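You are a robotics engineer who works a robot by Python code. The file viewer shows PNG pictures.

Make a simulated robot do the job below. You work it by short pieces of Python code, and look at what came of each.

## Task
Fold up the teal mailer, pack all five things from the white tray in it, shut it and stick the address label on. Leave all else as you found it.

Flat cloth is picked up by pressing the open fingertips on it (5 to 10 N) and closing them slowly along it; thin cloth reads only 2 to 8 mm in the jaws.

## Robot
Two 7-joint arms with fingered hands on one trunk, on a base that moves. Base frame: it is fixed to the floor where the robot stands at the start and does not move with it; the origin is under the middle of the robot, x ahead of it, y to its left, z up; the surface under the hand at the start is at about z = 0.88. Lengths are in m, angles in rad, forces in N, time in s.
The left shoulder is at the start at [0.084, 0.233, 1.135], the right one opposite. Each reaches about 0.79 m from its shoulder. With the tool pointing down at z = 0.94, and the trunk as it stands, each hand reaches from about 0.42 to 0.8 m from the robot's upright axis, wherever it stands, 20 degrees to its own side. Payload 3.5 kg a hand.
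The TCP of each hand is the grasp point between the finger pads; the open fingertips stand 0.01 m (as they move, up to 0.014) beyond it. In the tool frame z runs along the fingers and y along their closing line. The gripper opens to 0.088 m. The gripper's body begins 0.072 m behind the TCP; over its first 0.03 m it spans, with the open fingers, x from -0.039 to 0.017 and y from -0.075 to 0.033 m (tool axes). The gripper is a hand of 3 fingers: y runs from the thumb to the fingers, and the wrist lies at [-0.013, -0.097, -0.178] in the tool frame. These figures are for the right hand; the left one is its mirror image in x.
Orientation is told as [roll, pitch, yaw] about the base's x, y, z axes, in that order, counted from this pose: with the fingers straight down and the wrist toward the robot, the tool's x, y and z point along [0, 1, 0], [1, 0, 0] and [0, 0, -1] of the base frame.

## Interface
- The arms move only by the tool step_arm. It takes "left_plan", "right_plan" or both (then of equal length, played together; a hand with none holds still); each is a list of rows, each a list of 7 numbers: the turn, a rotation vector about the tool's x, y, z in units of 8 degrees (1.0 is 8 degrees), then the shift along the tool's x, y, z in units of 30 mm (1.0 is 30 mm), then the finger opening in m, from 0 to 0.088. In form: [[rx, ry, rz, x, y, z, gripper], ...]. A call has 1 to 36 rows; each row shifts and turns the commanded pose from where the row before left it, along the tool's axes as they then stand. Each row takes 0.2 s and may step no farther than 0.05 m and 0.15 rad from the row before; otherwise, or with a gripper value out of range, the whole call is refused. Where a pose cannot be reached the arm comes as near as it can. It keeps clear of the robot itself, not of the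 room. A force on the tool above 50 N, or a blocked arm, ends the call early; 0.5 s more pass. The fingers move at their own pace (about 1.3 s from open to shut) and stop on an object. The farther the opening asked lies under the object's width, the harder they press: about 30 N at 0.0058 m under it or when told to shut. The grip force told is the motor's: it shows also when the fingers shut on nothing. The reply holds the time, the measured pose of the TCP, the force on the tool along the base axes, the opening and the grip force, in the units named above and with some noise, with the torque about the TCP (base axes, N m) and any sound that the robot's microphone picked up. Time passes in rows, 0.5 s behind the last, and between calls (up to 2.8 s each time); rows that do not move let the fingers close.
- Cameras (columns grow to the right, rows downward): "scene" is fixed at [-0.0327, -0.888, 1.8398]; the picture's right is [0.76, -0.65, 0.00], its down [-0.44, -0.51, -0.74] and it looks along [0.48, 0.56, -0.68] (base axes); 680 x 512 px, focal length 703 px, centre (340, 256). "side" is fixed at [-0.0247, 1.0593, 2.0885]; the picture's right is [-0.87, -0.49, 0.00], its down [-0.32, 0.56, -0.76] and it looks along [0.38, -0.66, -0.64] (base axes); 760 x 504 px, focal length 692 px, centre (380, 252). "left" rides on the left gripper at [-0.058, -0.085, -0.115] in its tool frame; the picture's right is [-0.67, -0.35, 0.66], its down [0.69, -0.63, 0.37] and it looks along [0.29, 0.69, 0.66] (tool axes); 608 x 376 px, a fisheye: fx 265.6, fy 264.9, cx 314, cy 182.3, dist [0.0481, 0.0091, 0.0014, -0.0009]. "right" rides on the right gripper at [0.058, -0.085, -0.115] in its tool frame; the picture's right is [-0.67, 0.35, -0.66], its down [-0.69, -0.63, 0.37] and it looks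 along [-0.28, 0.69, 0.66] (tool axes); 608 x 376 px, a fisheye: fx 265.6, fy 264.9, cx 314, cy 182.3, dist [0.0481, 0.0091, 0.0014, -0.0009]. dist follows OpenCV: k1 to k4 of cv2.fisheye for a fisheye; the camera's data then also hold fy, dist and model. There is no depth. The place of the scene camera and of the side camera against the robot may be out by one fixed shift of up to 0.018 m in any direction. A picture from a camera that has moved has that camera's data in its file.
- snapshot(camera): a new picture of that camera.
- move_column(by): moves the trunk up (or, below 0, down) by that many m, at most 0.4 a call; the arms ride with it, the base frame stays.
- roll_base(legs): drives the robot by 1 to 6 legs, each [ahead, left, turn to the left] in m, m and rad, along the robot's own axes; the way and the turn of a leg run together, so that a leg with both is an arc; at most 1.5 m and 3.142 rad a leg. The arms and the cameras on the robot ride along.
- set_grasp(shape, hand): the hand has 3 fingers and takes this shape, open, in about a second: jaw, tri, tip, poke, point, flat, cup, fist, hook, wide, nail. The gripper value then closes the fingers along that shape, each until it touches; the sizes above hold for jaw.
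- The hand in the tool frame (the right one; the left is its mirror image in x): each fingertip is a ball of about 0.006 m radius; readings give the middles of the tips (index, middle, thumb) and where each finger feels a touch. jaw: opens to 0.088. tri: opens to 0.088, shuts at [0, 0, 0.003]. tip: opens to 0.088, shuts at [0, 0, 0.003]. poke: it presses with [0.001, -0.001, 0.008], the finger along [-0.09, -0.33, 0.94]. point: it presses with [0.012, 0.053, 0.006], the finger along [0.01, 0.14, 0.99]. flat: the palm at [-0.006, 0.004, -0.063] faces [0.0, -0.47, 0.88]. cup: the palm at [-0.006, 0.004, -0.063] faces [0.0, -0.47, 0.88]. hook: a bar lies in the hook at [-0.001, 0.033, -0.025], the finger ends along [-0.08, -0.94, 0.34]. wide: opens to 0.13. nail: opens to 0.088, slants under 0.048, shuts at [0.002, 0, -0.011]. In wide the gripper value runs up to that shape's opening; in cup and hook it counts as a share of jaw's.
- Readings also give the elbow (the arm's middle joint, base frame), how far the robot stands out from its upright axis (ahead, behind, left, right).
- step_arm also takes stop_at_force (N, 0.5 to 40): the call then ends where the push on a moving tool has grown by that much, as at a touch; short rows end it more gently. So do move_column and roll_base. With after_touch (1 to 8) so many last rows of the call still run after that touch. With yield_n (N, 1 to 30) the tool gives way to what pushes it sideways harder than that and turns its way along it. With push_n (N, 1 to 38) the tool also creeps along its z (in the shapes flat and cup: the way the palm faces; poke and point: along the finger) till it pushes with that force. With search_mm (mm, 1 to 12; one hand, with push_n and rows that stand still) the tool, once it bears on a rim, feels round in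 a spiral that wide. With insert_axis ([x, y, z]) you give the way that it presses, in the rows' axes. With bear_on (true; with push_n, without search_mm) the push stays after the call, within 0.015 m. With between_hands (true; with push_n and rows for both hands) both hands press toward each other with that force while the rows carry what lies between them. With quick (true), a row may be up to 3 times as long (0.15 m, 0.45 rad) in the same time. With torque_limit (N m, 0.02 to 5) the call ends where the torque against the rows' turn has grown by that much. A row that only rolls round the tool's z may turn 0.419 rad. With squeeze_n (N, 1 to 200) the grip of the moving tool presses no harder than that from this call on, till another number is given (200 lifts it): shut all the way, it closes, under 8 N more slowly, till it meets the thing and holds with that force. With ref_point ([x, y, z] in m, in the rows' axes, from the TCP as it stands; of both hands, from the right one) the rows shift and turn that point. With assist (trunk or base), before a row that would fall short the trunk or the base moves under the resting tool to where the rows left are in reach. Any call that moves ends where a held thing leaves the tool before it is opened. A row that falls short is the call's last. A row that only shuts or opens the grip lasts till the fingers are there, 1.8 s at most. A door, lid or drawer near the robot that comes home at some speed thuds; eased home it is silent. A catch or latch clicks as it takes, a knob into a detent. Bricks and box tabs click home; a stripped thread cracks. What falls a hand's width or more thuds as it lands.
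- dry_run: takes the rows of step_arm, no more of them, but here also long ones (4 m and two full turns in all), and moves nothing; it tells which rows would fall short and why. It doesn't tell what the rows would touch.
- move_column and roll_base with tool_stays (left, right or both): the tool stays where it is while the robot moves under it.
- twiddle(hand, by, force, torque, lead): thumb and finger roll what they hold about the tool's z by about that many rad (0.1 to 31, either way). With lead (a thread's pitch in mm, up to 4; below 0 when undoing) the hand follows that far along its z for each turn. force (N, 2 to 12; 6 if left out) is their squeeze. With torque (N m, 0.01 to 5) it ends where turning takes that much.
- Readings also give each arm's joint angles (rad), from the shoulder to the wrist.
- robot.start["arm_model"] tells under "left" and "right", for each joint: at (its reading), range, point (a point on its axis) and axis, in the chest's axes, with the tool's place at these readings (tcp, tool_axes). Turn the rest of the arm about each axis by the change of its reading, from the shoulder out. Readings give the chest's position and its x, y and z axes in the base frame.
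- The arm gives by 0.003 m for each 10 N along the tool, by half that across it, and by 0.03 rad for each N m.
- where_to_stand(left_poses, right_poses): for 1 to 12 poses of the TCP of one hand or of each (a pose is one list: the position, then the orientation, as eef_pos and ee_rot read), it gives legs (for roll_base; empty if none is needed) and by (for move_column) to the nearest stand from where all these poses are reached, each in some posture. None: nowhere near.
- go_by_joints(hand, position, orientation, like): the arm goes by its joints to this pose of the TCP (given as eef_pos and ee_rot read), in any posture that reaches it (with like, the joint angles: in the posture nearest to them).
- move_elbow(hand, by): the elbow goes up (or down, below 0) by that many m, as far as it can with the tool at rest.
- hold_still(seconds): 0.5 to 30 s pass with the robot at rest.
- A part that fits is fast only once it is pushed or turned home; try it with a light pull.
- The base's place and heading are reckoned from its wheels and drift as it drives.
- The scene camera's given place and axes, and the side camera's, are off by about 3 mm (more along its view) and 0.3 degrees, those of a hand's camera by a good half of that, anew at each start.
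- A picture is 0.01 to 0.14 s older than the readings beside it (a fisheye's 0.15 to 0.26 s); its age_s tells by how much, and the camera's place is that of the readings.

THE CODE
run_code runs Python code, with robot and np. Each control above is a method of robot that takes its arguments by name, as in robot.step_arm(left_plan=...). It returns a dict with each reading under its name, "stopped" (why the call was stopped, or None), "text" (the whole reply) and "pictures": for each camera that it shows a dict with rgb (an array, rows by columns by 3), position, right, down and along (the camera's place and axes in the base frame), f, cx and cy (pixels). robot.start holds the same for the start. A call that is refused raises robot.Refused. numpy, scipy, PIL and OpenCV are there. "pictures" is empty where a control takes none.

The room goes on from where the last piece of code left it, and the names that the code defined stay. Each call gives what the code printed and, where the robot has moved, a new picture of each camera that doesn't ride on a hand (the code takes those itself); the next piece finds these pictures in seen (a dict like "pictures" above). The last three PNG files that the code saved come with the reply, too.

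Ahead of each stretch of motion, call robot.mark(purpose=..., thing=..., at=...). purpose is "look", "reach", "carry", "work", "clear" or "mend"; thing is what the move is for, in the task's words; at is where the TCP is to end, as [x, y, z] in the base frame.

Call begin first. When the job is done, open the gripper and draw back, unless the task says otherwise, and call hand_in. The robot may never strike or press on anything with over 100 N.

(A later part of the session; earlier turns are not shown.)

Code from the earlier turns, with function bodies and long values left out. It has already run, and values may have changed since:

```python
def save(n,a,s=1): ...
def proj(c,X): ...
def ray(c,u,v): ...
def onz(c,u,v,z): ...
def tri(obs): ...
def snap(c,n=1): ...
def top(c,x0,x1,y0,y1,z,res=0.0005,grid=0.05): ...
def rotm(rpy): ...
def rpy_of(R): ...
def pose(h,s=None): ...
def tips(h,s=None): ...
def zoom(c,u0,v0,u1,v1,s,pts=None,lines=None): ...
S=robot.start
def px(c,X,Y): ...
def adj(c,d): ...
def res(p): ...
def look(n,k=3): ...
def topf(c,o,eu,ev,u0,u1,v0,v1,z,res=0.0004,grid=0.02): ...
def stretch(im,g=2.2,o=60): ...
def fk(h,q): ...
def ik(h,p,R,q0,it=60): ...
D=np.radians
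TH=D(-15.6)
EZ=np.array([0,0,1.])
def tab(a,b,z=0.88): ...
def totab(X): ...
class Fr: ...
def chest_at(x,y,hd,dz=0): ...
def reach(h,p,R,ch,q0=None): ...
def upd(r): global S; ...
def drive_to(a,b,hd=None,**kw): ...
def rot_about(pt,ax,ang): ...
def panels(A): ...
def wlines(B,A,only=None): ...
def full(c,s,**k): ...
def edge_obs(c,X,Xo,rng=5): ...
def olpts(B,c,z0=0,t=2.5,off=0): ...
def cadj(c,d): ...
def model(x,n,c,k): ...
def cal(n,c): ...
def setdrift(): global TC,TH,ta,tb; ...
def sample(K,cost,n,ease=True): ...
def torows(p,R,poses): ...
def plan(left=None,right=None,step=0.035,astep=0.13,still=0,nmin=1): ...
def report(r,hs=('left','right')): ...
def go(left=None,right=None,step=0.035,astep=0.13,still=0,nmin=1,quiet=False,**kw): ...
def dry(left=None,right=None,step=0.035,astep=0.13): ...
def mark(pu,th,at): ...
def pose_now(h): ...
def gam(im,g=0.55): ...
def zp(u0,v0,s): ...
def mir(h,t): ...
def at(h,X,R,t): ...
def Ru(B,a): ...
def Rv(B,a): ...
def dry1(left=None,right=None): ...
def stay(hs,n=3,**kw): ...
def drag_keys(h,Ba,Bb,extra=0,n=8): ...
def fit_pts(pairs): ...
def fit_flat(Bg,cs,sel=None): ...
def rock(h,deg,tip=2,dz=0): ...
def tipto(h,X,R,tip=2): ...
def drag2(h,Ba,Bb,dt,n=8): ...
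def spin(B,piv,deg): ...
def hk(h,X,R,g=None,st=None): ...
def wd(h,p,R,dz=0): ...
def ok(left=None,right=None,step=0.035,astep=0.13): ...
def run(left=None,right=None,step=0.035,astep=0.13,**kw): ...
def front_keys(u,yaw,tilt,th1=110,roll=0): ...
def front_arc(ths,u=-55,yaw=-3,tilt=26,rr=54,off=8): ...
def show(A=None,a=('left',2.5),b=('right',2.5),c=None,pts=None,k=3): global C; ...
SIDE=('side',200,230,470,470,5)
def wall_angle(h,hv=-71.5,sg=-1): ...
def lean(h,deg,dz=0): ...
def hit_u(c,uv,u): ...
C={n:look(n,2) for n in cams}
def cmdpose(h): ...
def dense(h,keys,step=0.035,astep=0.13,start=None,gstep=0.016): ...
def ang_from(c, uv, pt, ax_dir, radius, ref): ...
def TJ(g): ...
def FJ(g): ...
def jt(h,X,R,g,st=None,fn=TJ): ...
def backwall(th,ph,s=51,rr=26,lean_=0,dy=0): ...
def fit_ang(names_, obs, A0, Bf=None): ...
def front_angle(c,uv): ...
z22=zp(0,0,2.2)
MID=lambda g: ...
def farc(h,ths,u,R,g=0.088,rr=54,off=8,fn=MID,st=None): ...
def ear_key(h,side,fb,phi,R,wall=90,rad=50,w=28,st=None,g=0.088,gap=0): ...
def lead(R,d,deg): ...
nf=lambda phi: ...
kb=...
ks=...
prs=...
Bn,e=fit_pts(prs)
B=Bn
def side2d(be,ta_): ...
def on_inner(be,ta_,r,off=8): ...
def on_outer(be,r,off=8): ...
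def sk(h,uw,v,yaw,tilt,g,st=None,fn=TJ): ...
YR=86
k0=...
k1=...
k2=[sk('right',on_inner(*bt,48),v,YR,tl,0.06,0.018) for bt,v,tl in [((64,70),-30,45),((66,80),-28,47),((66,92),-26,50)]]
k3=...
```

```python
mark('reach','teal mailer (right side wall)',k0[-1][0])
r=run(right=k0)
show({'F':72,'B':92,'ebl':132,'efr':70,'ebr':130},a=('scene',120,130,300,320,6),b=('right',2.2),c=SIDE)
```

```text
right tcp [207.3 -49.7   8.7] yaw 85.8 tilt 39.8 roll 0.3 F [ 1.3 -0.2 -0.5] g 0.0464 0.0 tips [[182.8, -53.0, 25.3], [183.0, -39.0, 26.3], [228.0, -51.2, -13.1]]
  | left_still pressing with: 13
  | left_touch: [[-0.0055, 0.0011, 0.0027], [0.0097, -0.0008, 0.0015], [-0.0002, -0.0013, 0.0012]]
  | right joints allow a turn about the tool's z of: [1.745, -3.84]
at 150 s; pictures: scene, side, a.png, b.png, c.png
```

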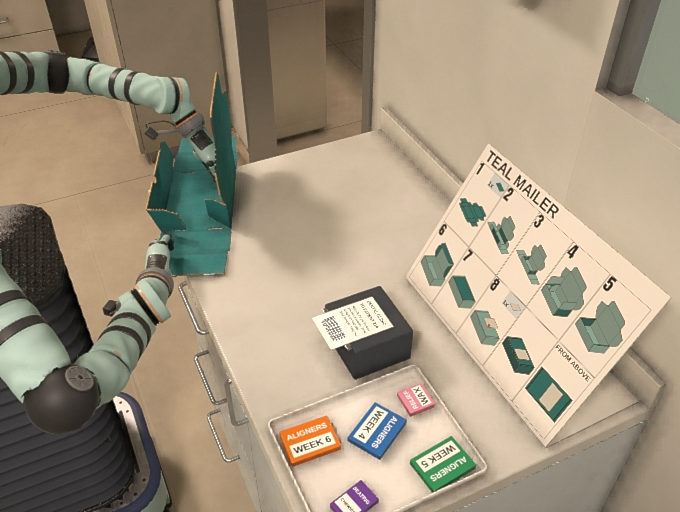

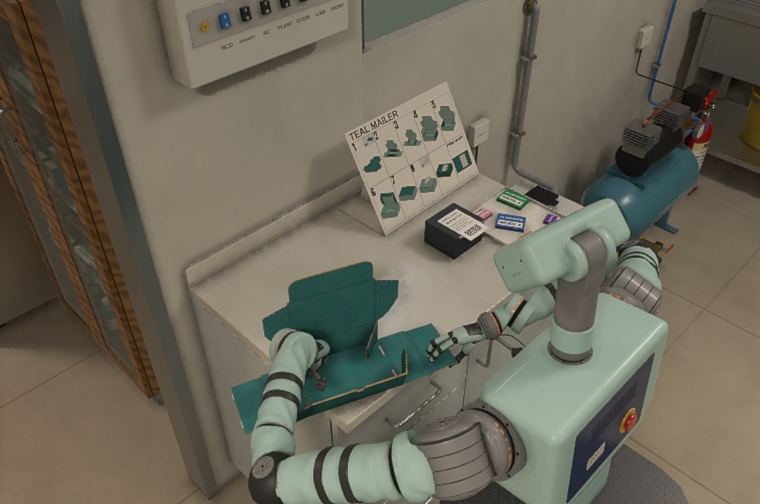

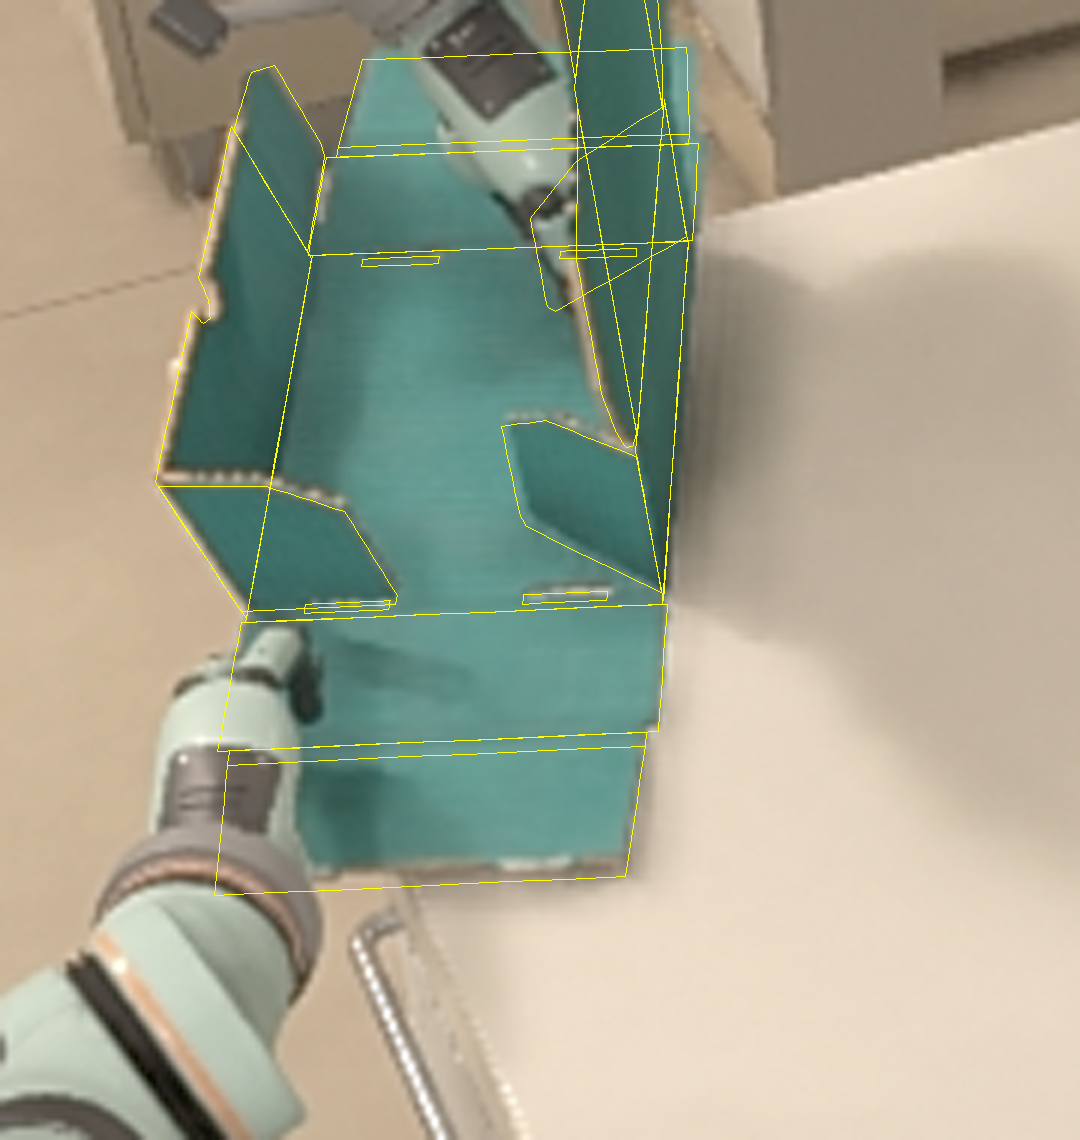

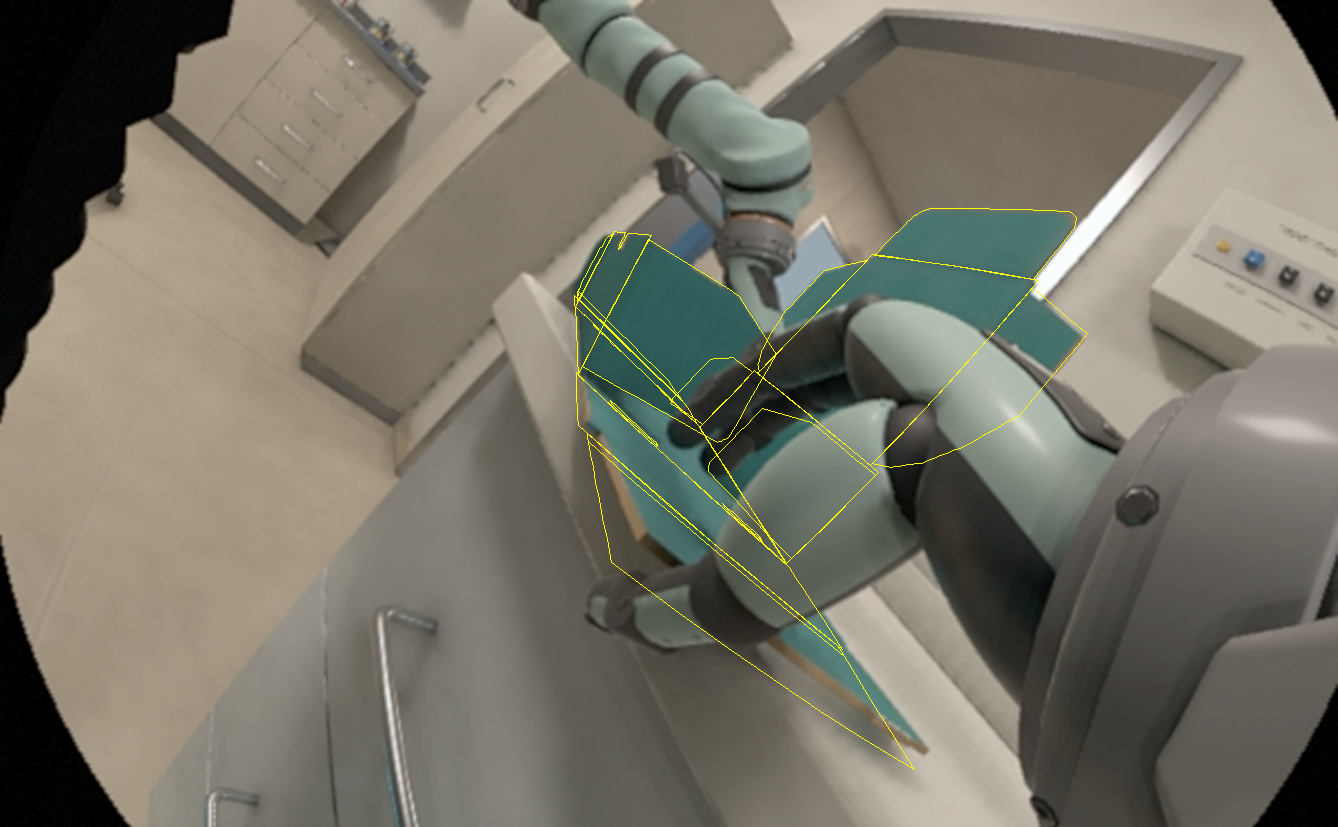

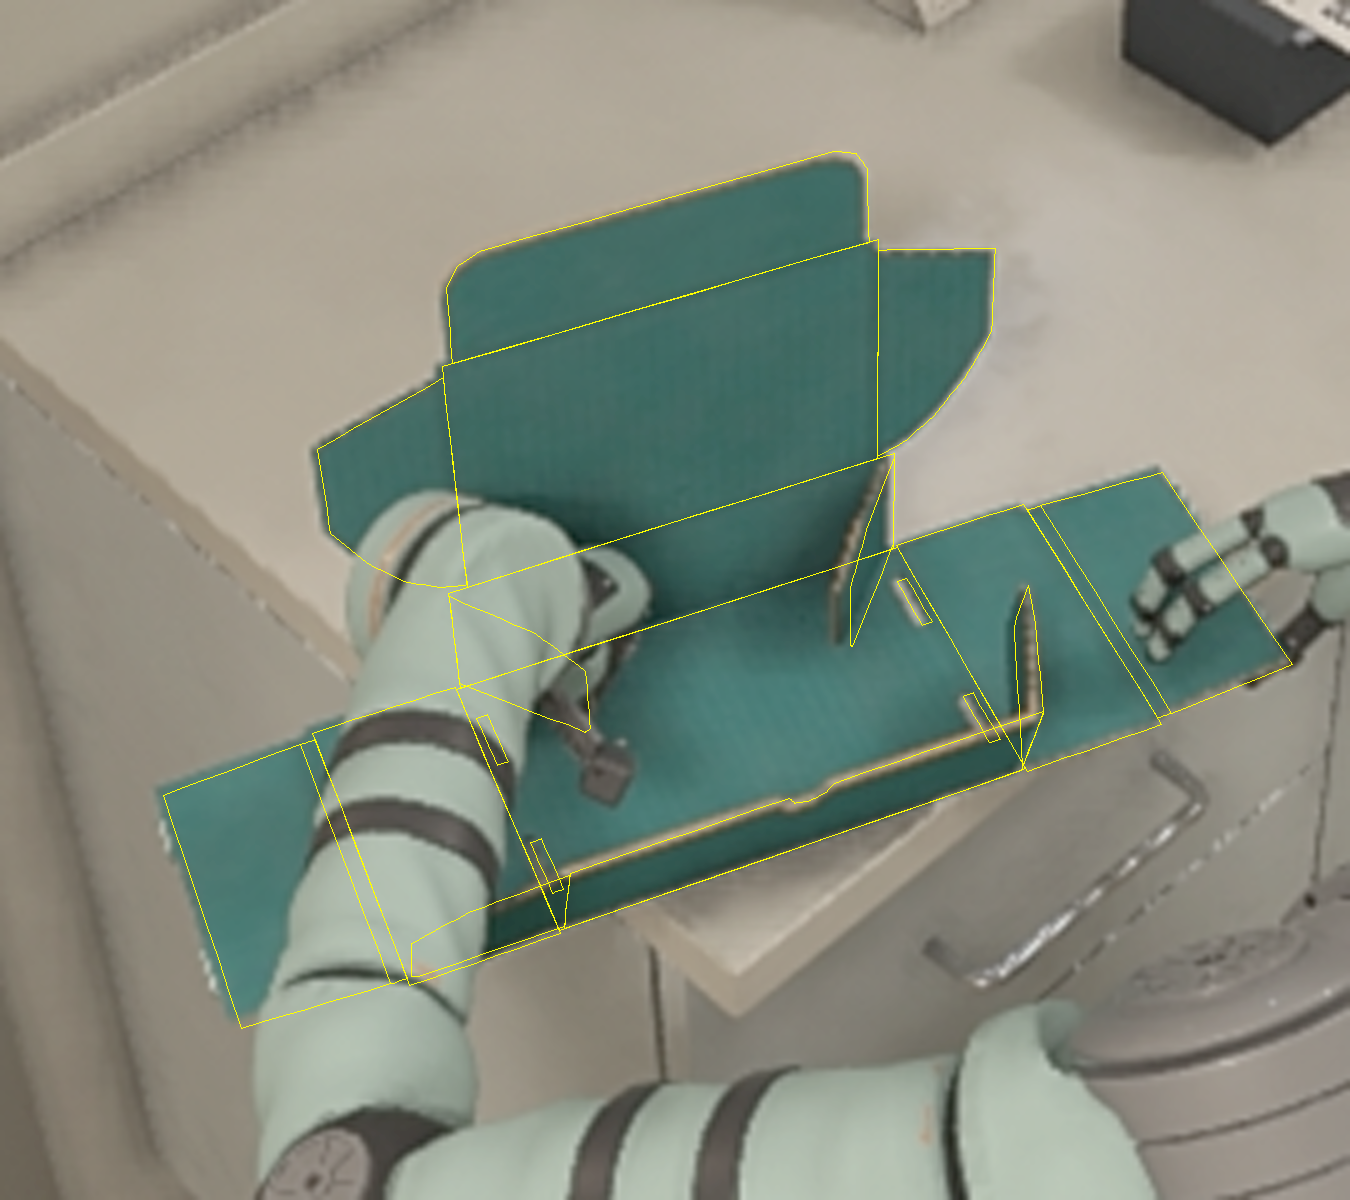

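```python
mark('work','teal mailer (raise the right side wall)',k1[-1][0])
r=run(right=k1,still=2); report(S,['left'])
show({'F':72,'B':92,'ebl':132,'efr':75,'ebr':135,'or':61,'ir':60},a=('scene',120,130,300,320,6),b=('right',2.2),c=SIDE)
```

```text
right tcp [100.4 -34.7 139.5] yaw 85.8 tilt 42.2 roll 0.2 F [ 9.8 -2.8 -0.3] g 0.061 0.0 tips [[71.5, -37.8, 161.6], [72.3, -23.8, 161.6], [128.3, -37.6, 111.0]]
  | left_mean force: [5.29, 5.52, 17.11]
  | left_still pressing with: 13
  | left_touch: [[-0.0058, 0.0013, 0.0035], [0.0095, -0.0015, 0.0012], [0.0002, -0.0036, 0.0018]]
  | right_mean force: [-8.04, -5.79, -0.39]
  | right_touch: [-, -, [0.0004, -0.0357, 0.0033]]
  | right joints allow a turn about the tool's z of: [1.571, -3.665]
left tcp [-65.   35.5  16.2] yaw -53.1 tilt -0.0 roll 13.8 F [-9.   0.9 16.7] g 0.0027 29.9 tips [[-60.9, 34.2, 14.1], [-68.8, 44.9, 18.3], [-70.0, 31.2, 15.5]]
  | left_mean force: [5.29, 5.52, 17.11]
  | left_still pressing with: 13
  | left_touch: [[-0.0058, 0.0013, 0.0035], [0.0095, -0.0015, 0.0012], [0.0002, -0.0036, 0.0018]]
  | right_mean force: [-8.04, -5.79, -0.39]
  | right_touch: [-, -, [0.0004, -0.0357, 0.0033]]
  | right joints allow a turn about the tool's z of: [1.571, -3.665]
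at 153 s; pictures: scene, side, a.png, b.png, c.png
```

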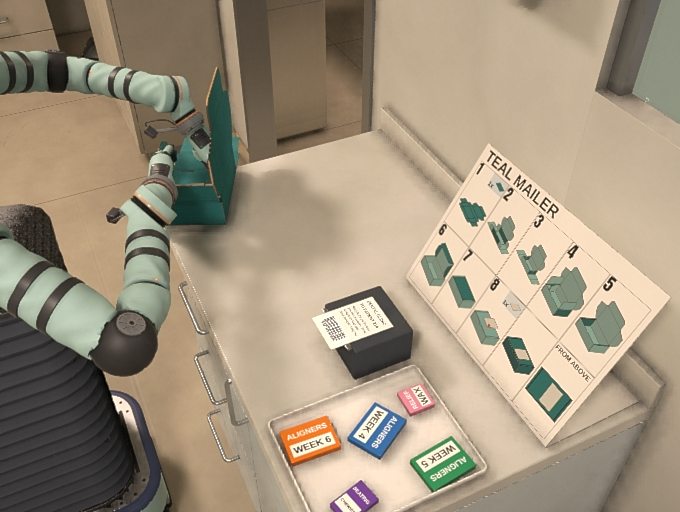

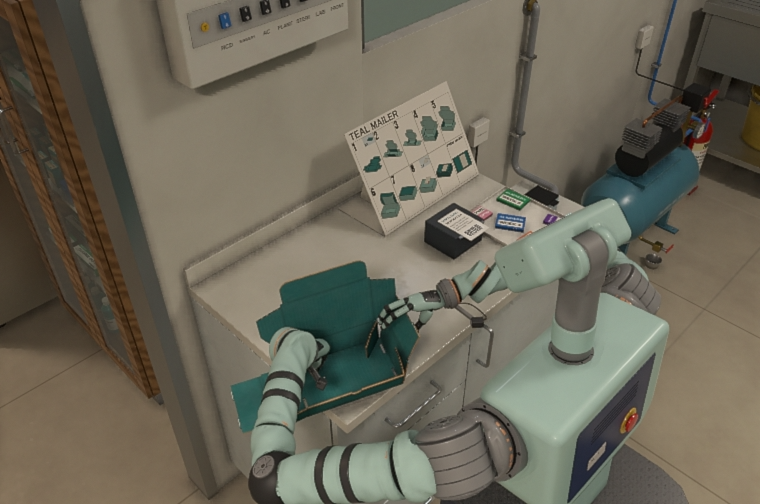

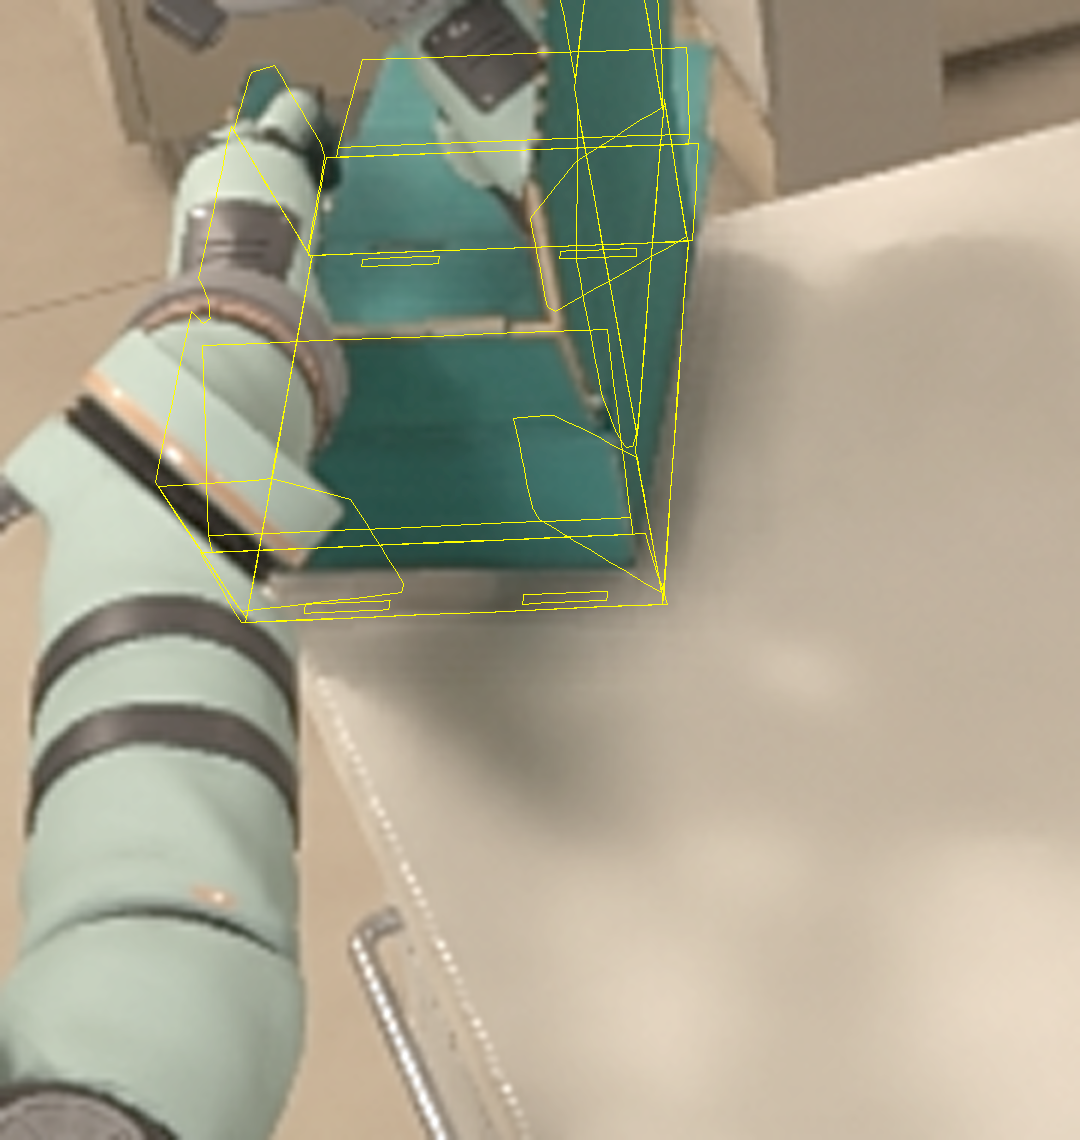

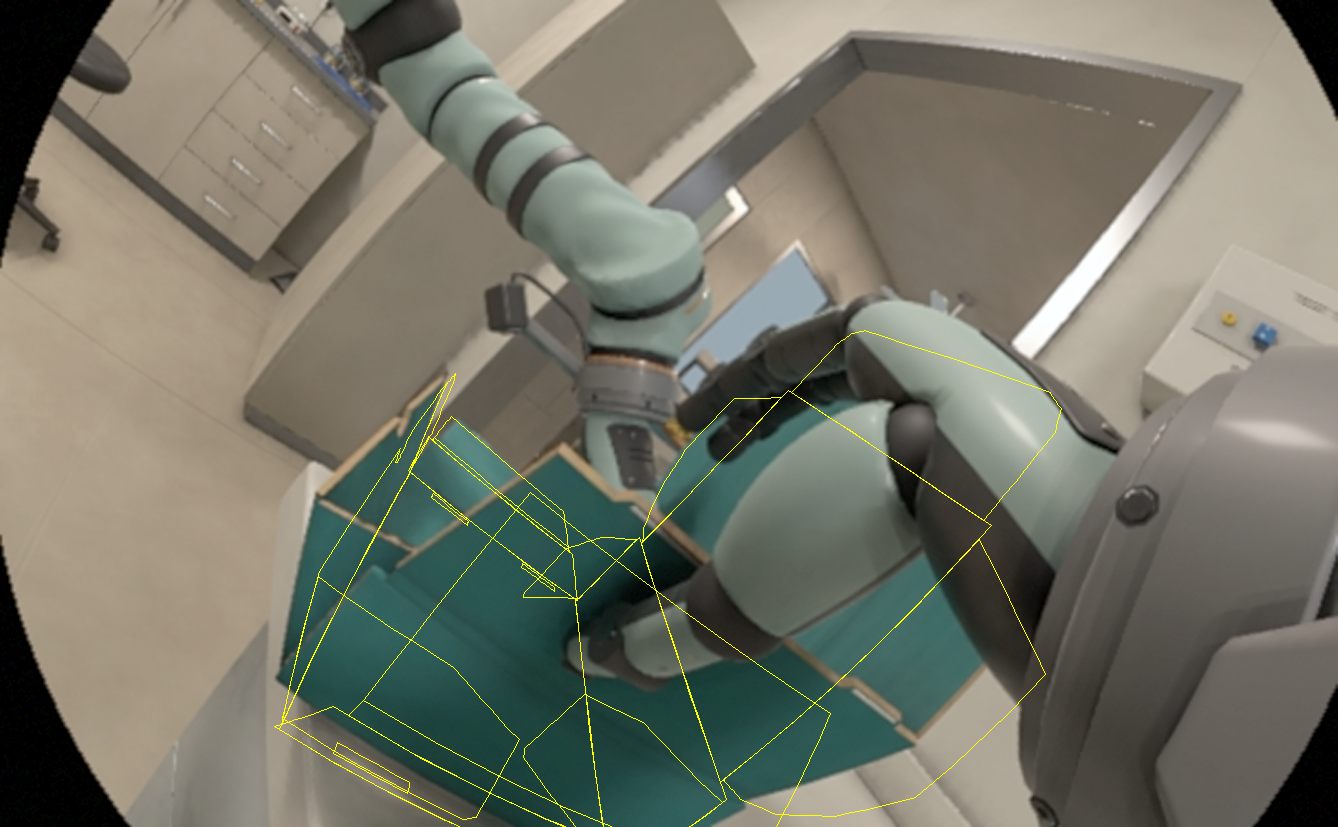

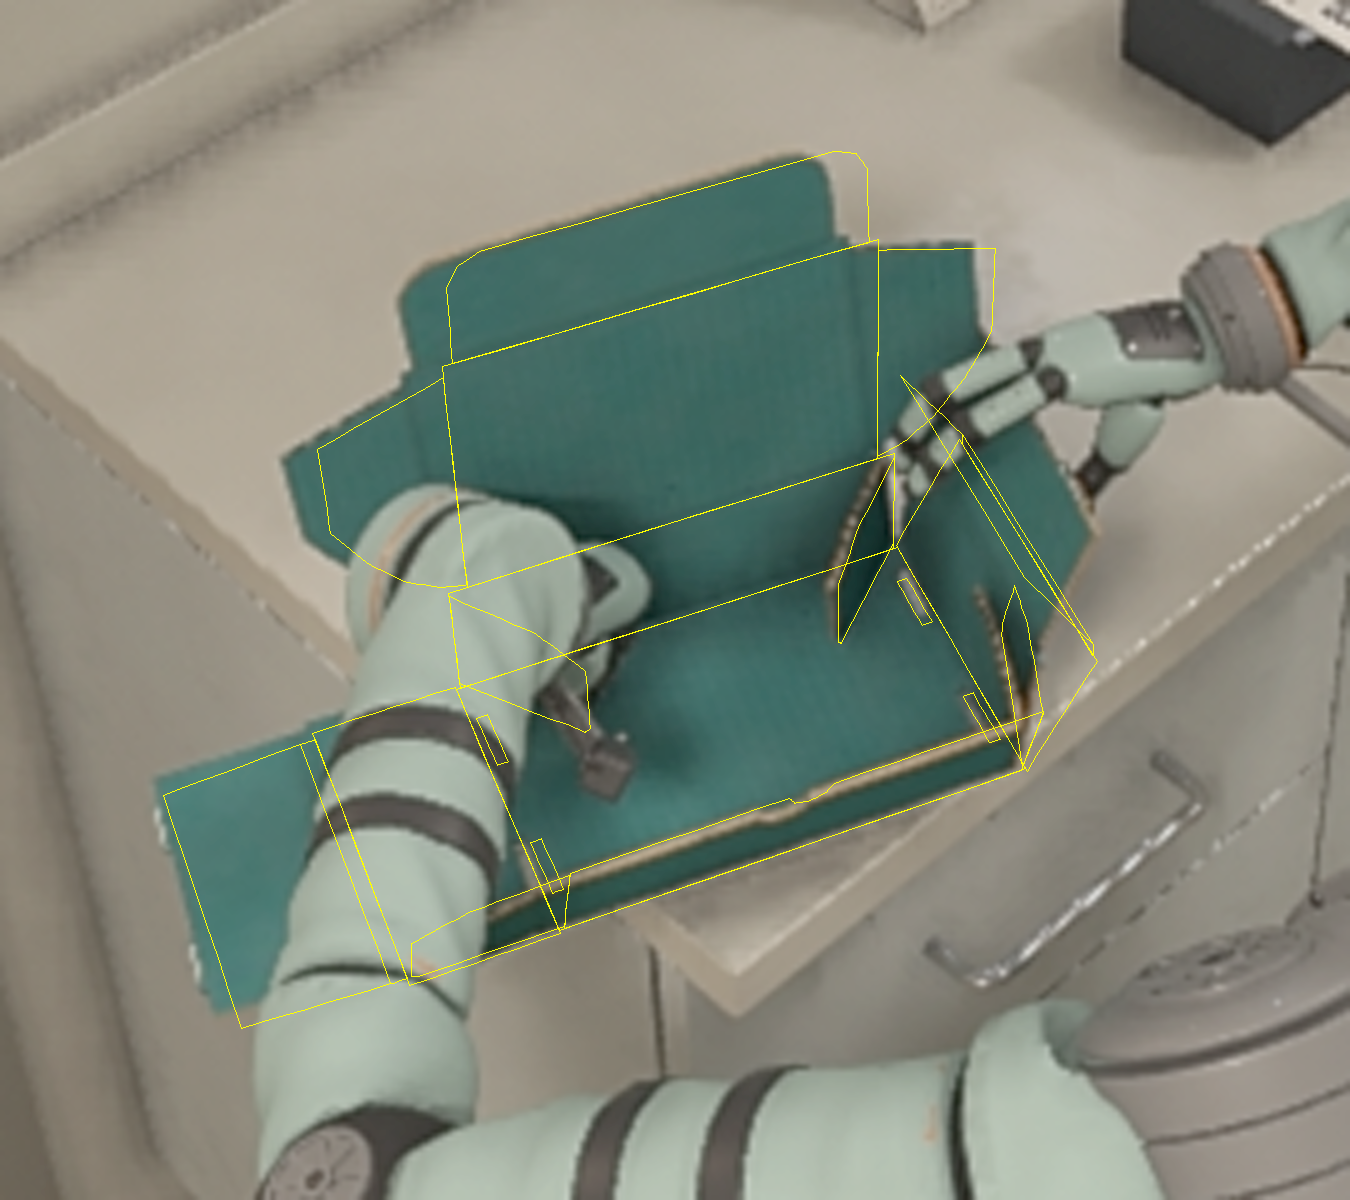

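```python
show(None,a=('scene',150,110,270,240,9),b=('right',250,150,500,376,5),c=('left',2.2))
```

```text
at 153 s; pictures: a.png, b.png, c.png
```

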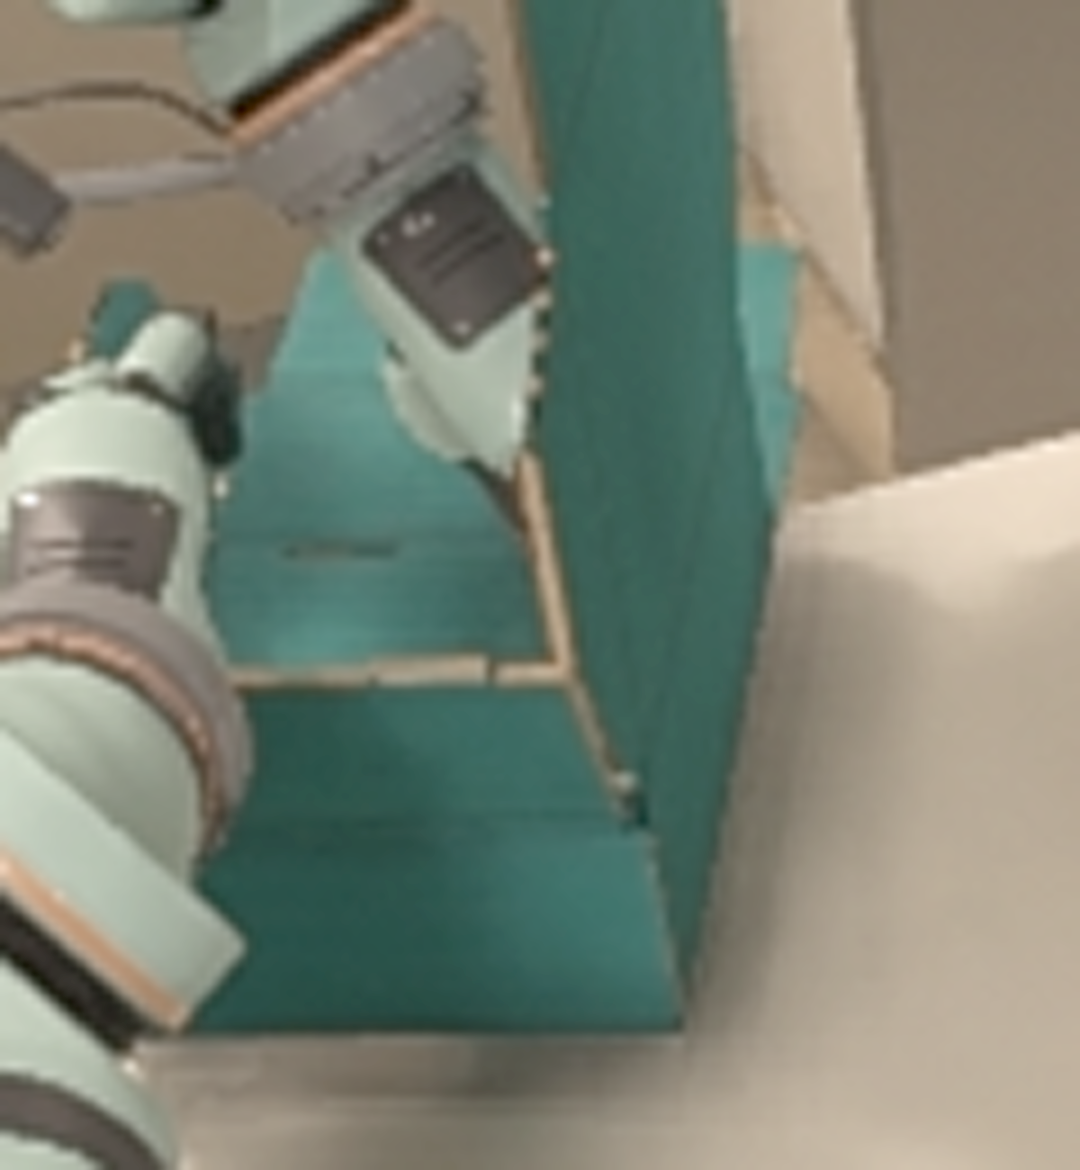

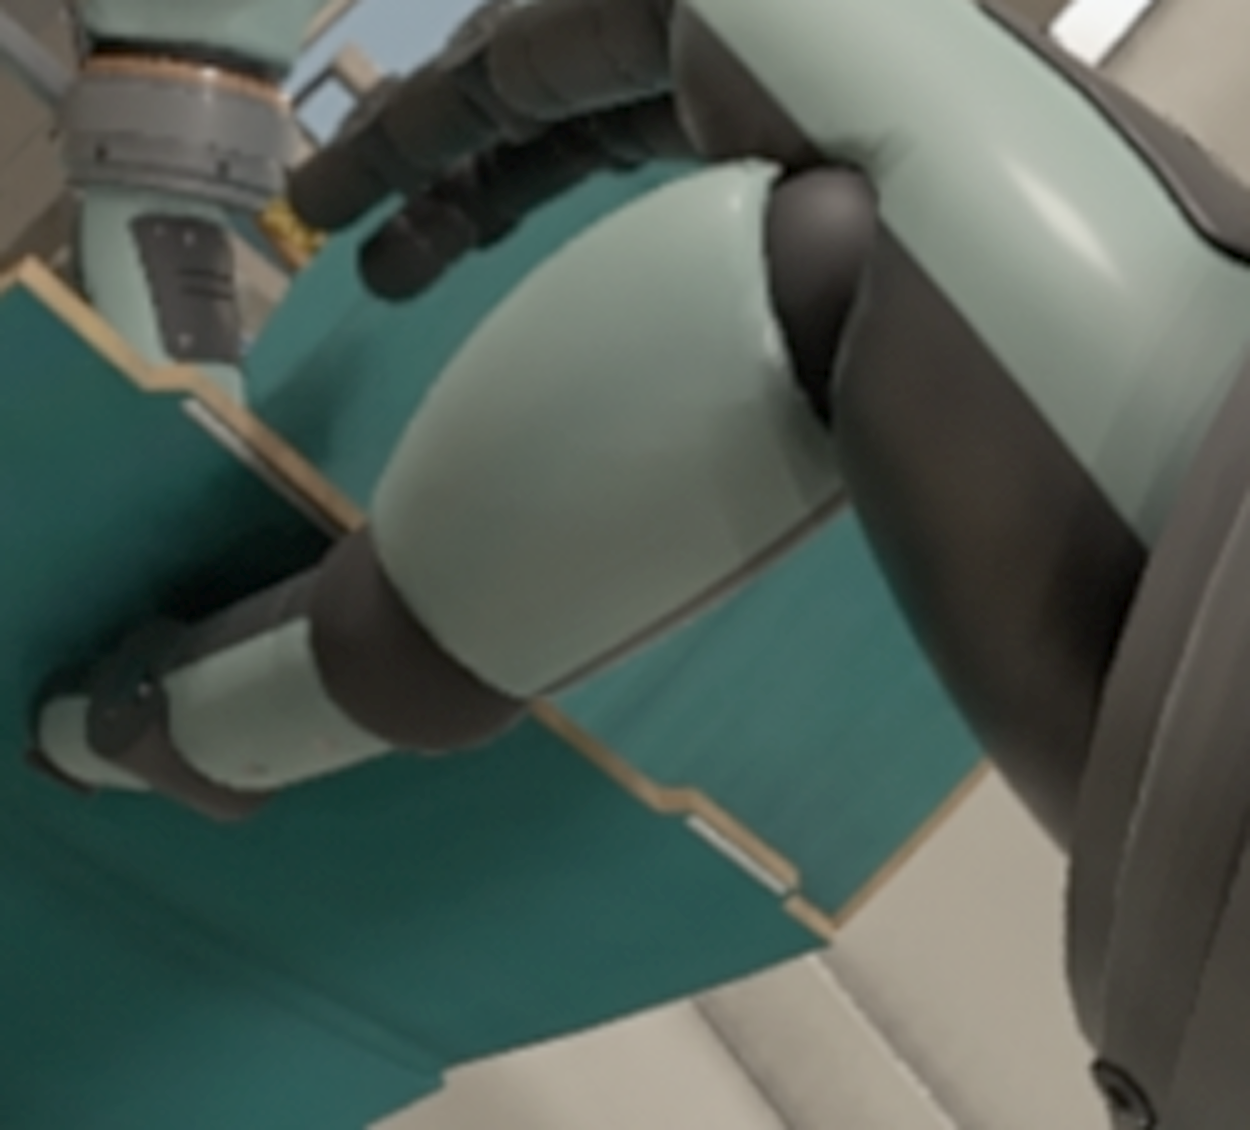

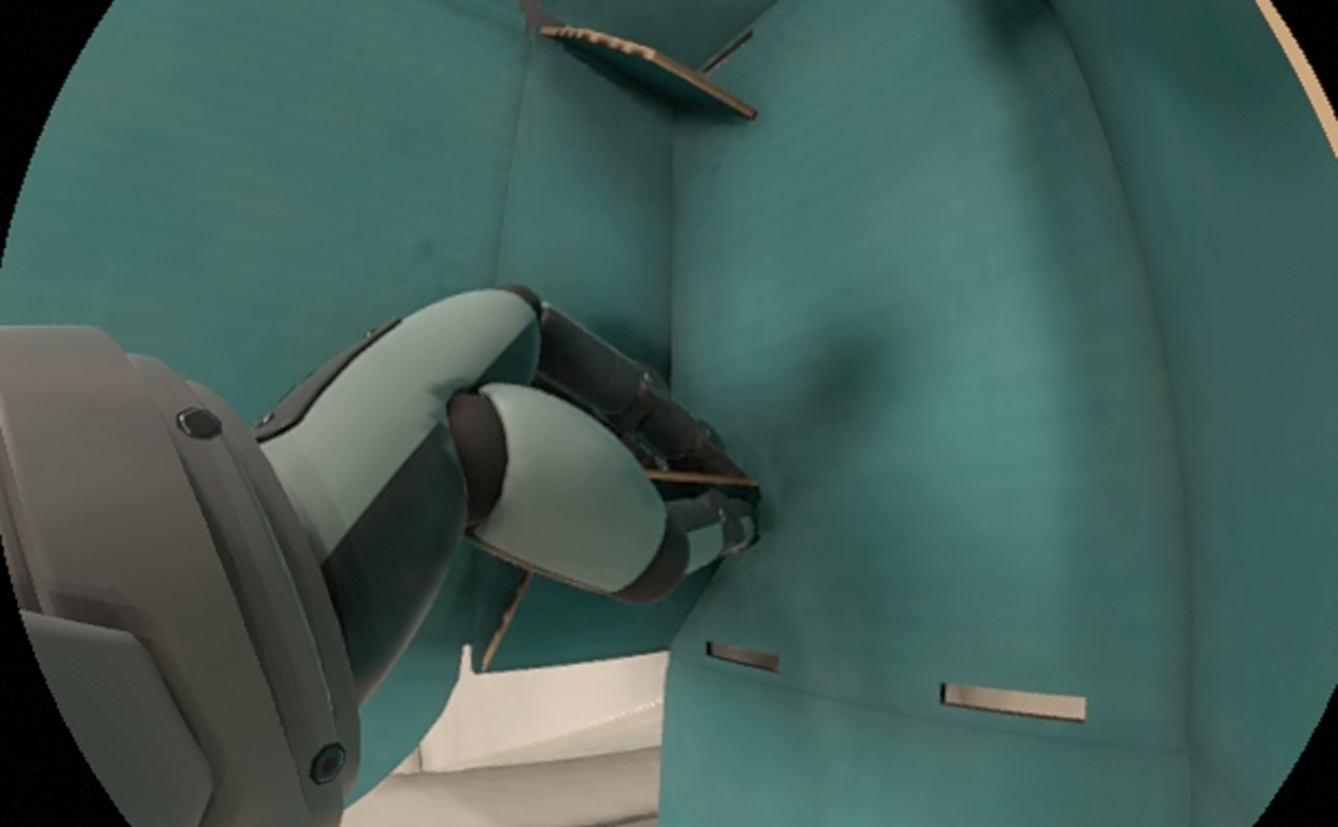

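```python
ks=[sk('right',(150,108),-22,YR,43,0.06,0.012),sk('right',(172,99),5,YR,43,0.06,0.016)]
mark('mend','teal mailer (free the side wall from the lid flap)',ks[-1][0])
r=run(right=ks,still=2); report(S,['left'])
p,R=pose('left'); tgt=p+0.0042*EZ+0.001*B.v
mark('mend','teal mailer (let the back wall lean back a little)',tgt)
r=run(left=[(tgt,R,None,0.003)],still=2); report(S,['right'])
show({'F':72,'B':87,'ebl':132,'efr':70,'ebr':75,'or':50,'ir':30},a=('left',2.2),b=('right',2.2),c=SIDE)
```

```text
right tcp [147.4   7.9 127.2] yaw 85.8 tilt 43.8 roll -0.3 F [0.1 0.6 0. ] g 0.0614 0.0 tips [[119.1, 4.7, 150.0], [120.0, 18.7, 150.1], [171.9, 5.3, 100.1]]
  | left_mean force: [1.13, 2.39, 13.96]
  | left_still pressing with: 13
  | left_touch: [[-0.006, 0.0026, 0.0032], [0.0099, -0.0017, 0.0], [0.0001, -0.0031, 0.0012]]
  | right_mean force: [-0.2, -0.32, -0.22]
  | right_touch: [-, -, [0.0005, -0.0313, 0.0032]]
  | right joints allow a turn about the tool's z of: [1.92, -4.189]
left tcp [-63.5  34.3  12.4] yaw -53.2 tilt -0.1 roll 13.6 F [-2.1 -1.  14.5] g 0.0028 30.4 tips [[-57.9, 32.9, 9.1], [-67.3, 43.7, 14.5], [-68.6, 30.0, 11.7]]
  | left_mean force: [1.13, 2.39, 13.96]
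  | left_still pressing with: 13
  | left_touch: [[-0.006, 0.0026, 0.0032], [0.0099, -0.0017, 0.0], [0.0001, -0.0031, 0.0012]]
  | right_mean force: [-0.2, -0.32, -0.22]
  | right_touch: [-, -, [0.0005, -0.0313, 0.0032]]
  | right joints allow a turn about the tool's z of: [1.92, -4.189]
left tcp [-64.7  36.5  17.3] yaw -53.2 tilt -0.2 roll 13.6 F [-1.9  1.5  4.4] g 0.0024 29.8 tips [[-59.1, 35.2, 13.9], [-65.8, 42.8, 17.3], [-68.4, 31.9, 15.9]]
  | left_mean force: [2.48, 0.8, 3.95]
  | left_touch: [[-0.0055, 0.0009, 0.002], [0.0044, 0.0002, 0.0022], [-0.0012, -0.0031, 0.001]]
  | right_mean force: [-0.86, -0.28, -0.13]
  | right_touch: [-, -, [-0.0001, -0.0297, 0.0042]]
  | left joints allow a turn about the tool's z of: [3.84, -2.618]
right tcp [146.1   8.5 126.9] yaw 85.8 tilt 43.8 roll -0.2 F [ 1.3 -0.7  0.7] g 0.06 0.0 tips [[117.8, 5.3, 149.7], [118.6, 19.3, 149.8], [170.1, 6.4, 100.0]]
  | left_mean force: [2.48, 0.8, 3.95]
  | left_touch: [[-0.0055, 0.0009, 0.002], [0.0044, 0.0002, 0.0022], [-0.0012, -0.0031, 0.001]]
  | right_mean force: [-0.86, -0.28, -0.13]
  | right_touch: [-, -, [-0.0001, -0.0297, 0.0042]]
  | left joints allow a turn about the tool's z of: [3.84, -2.618]
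at 158 s; pictures: scene, side, a.png, b.png, c.png
```

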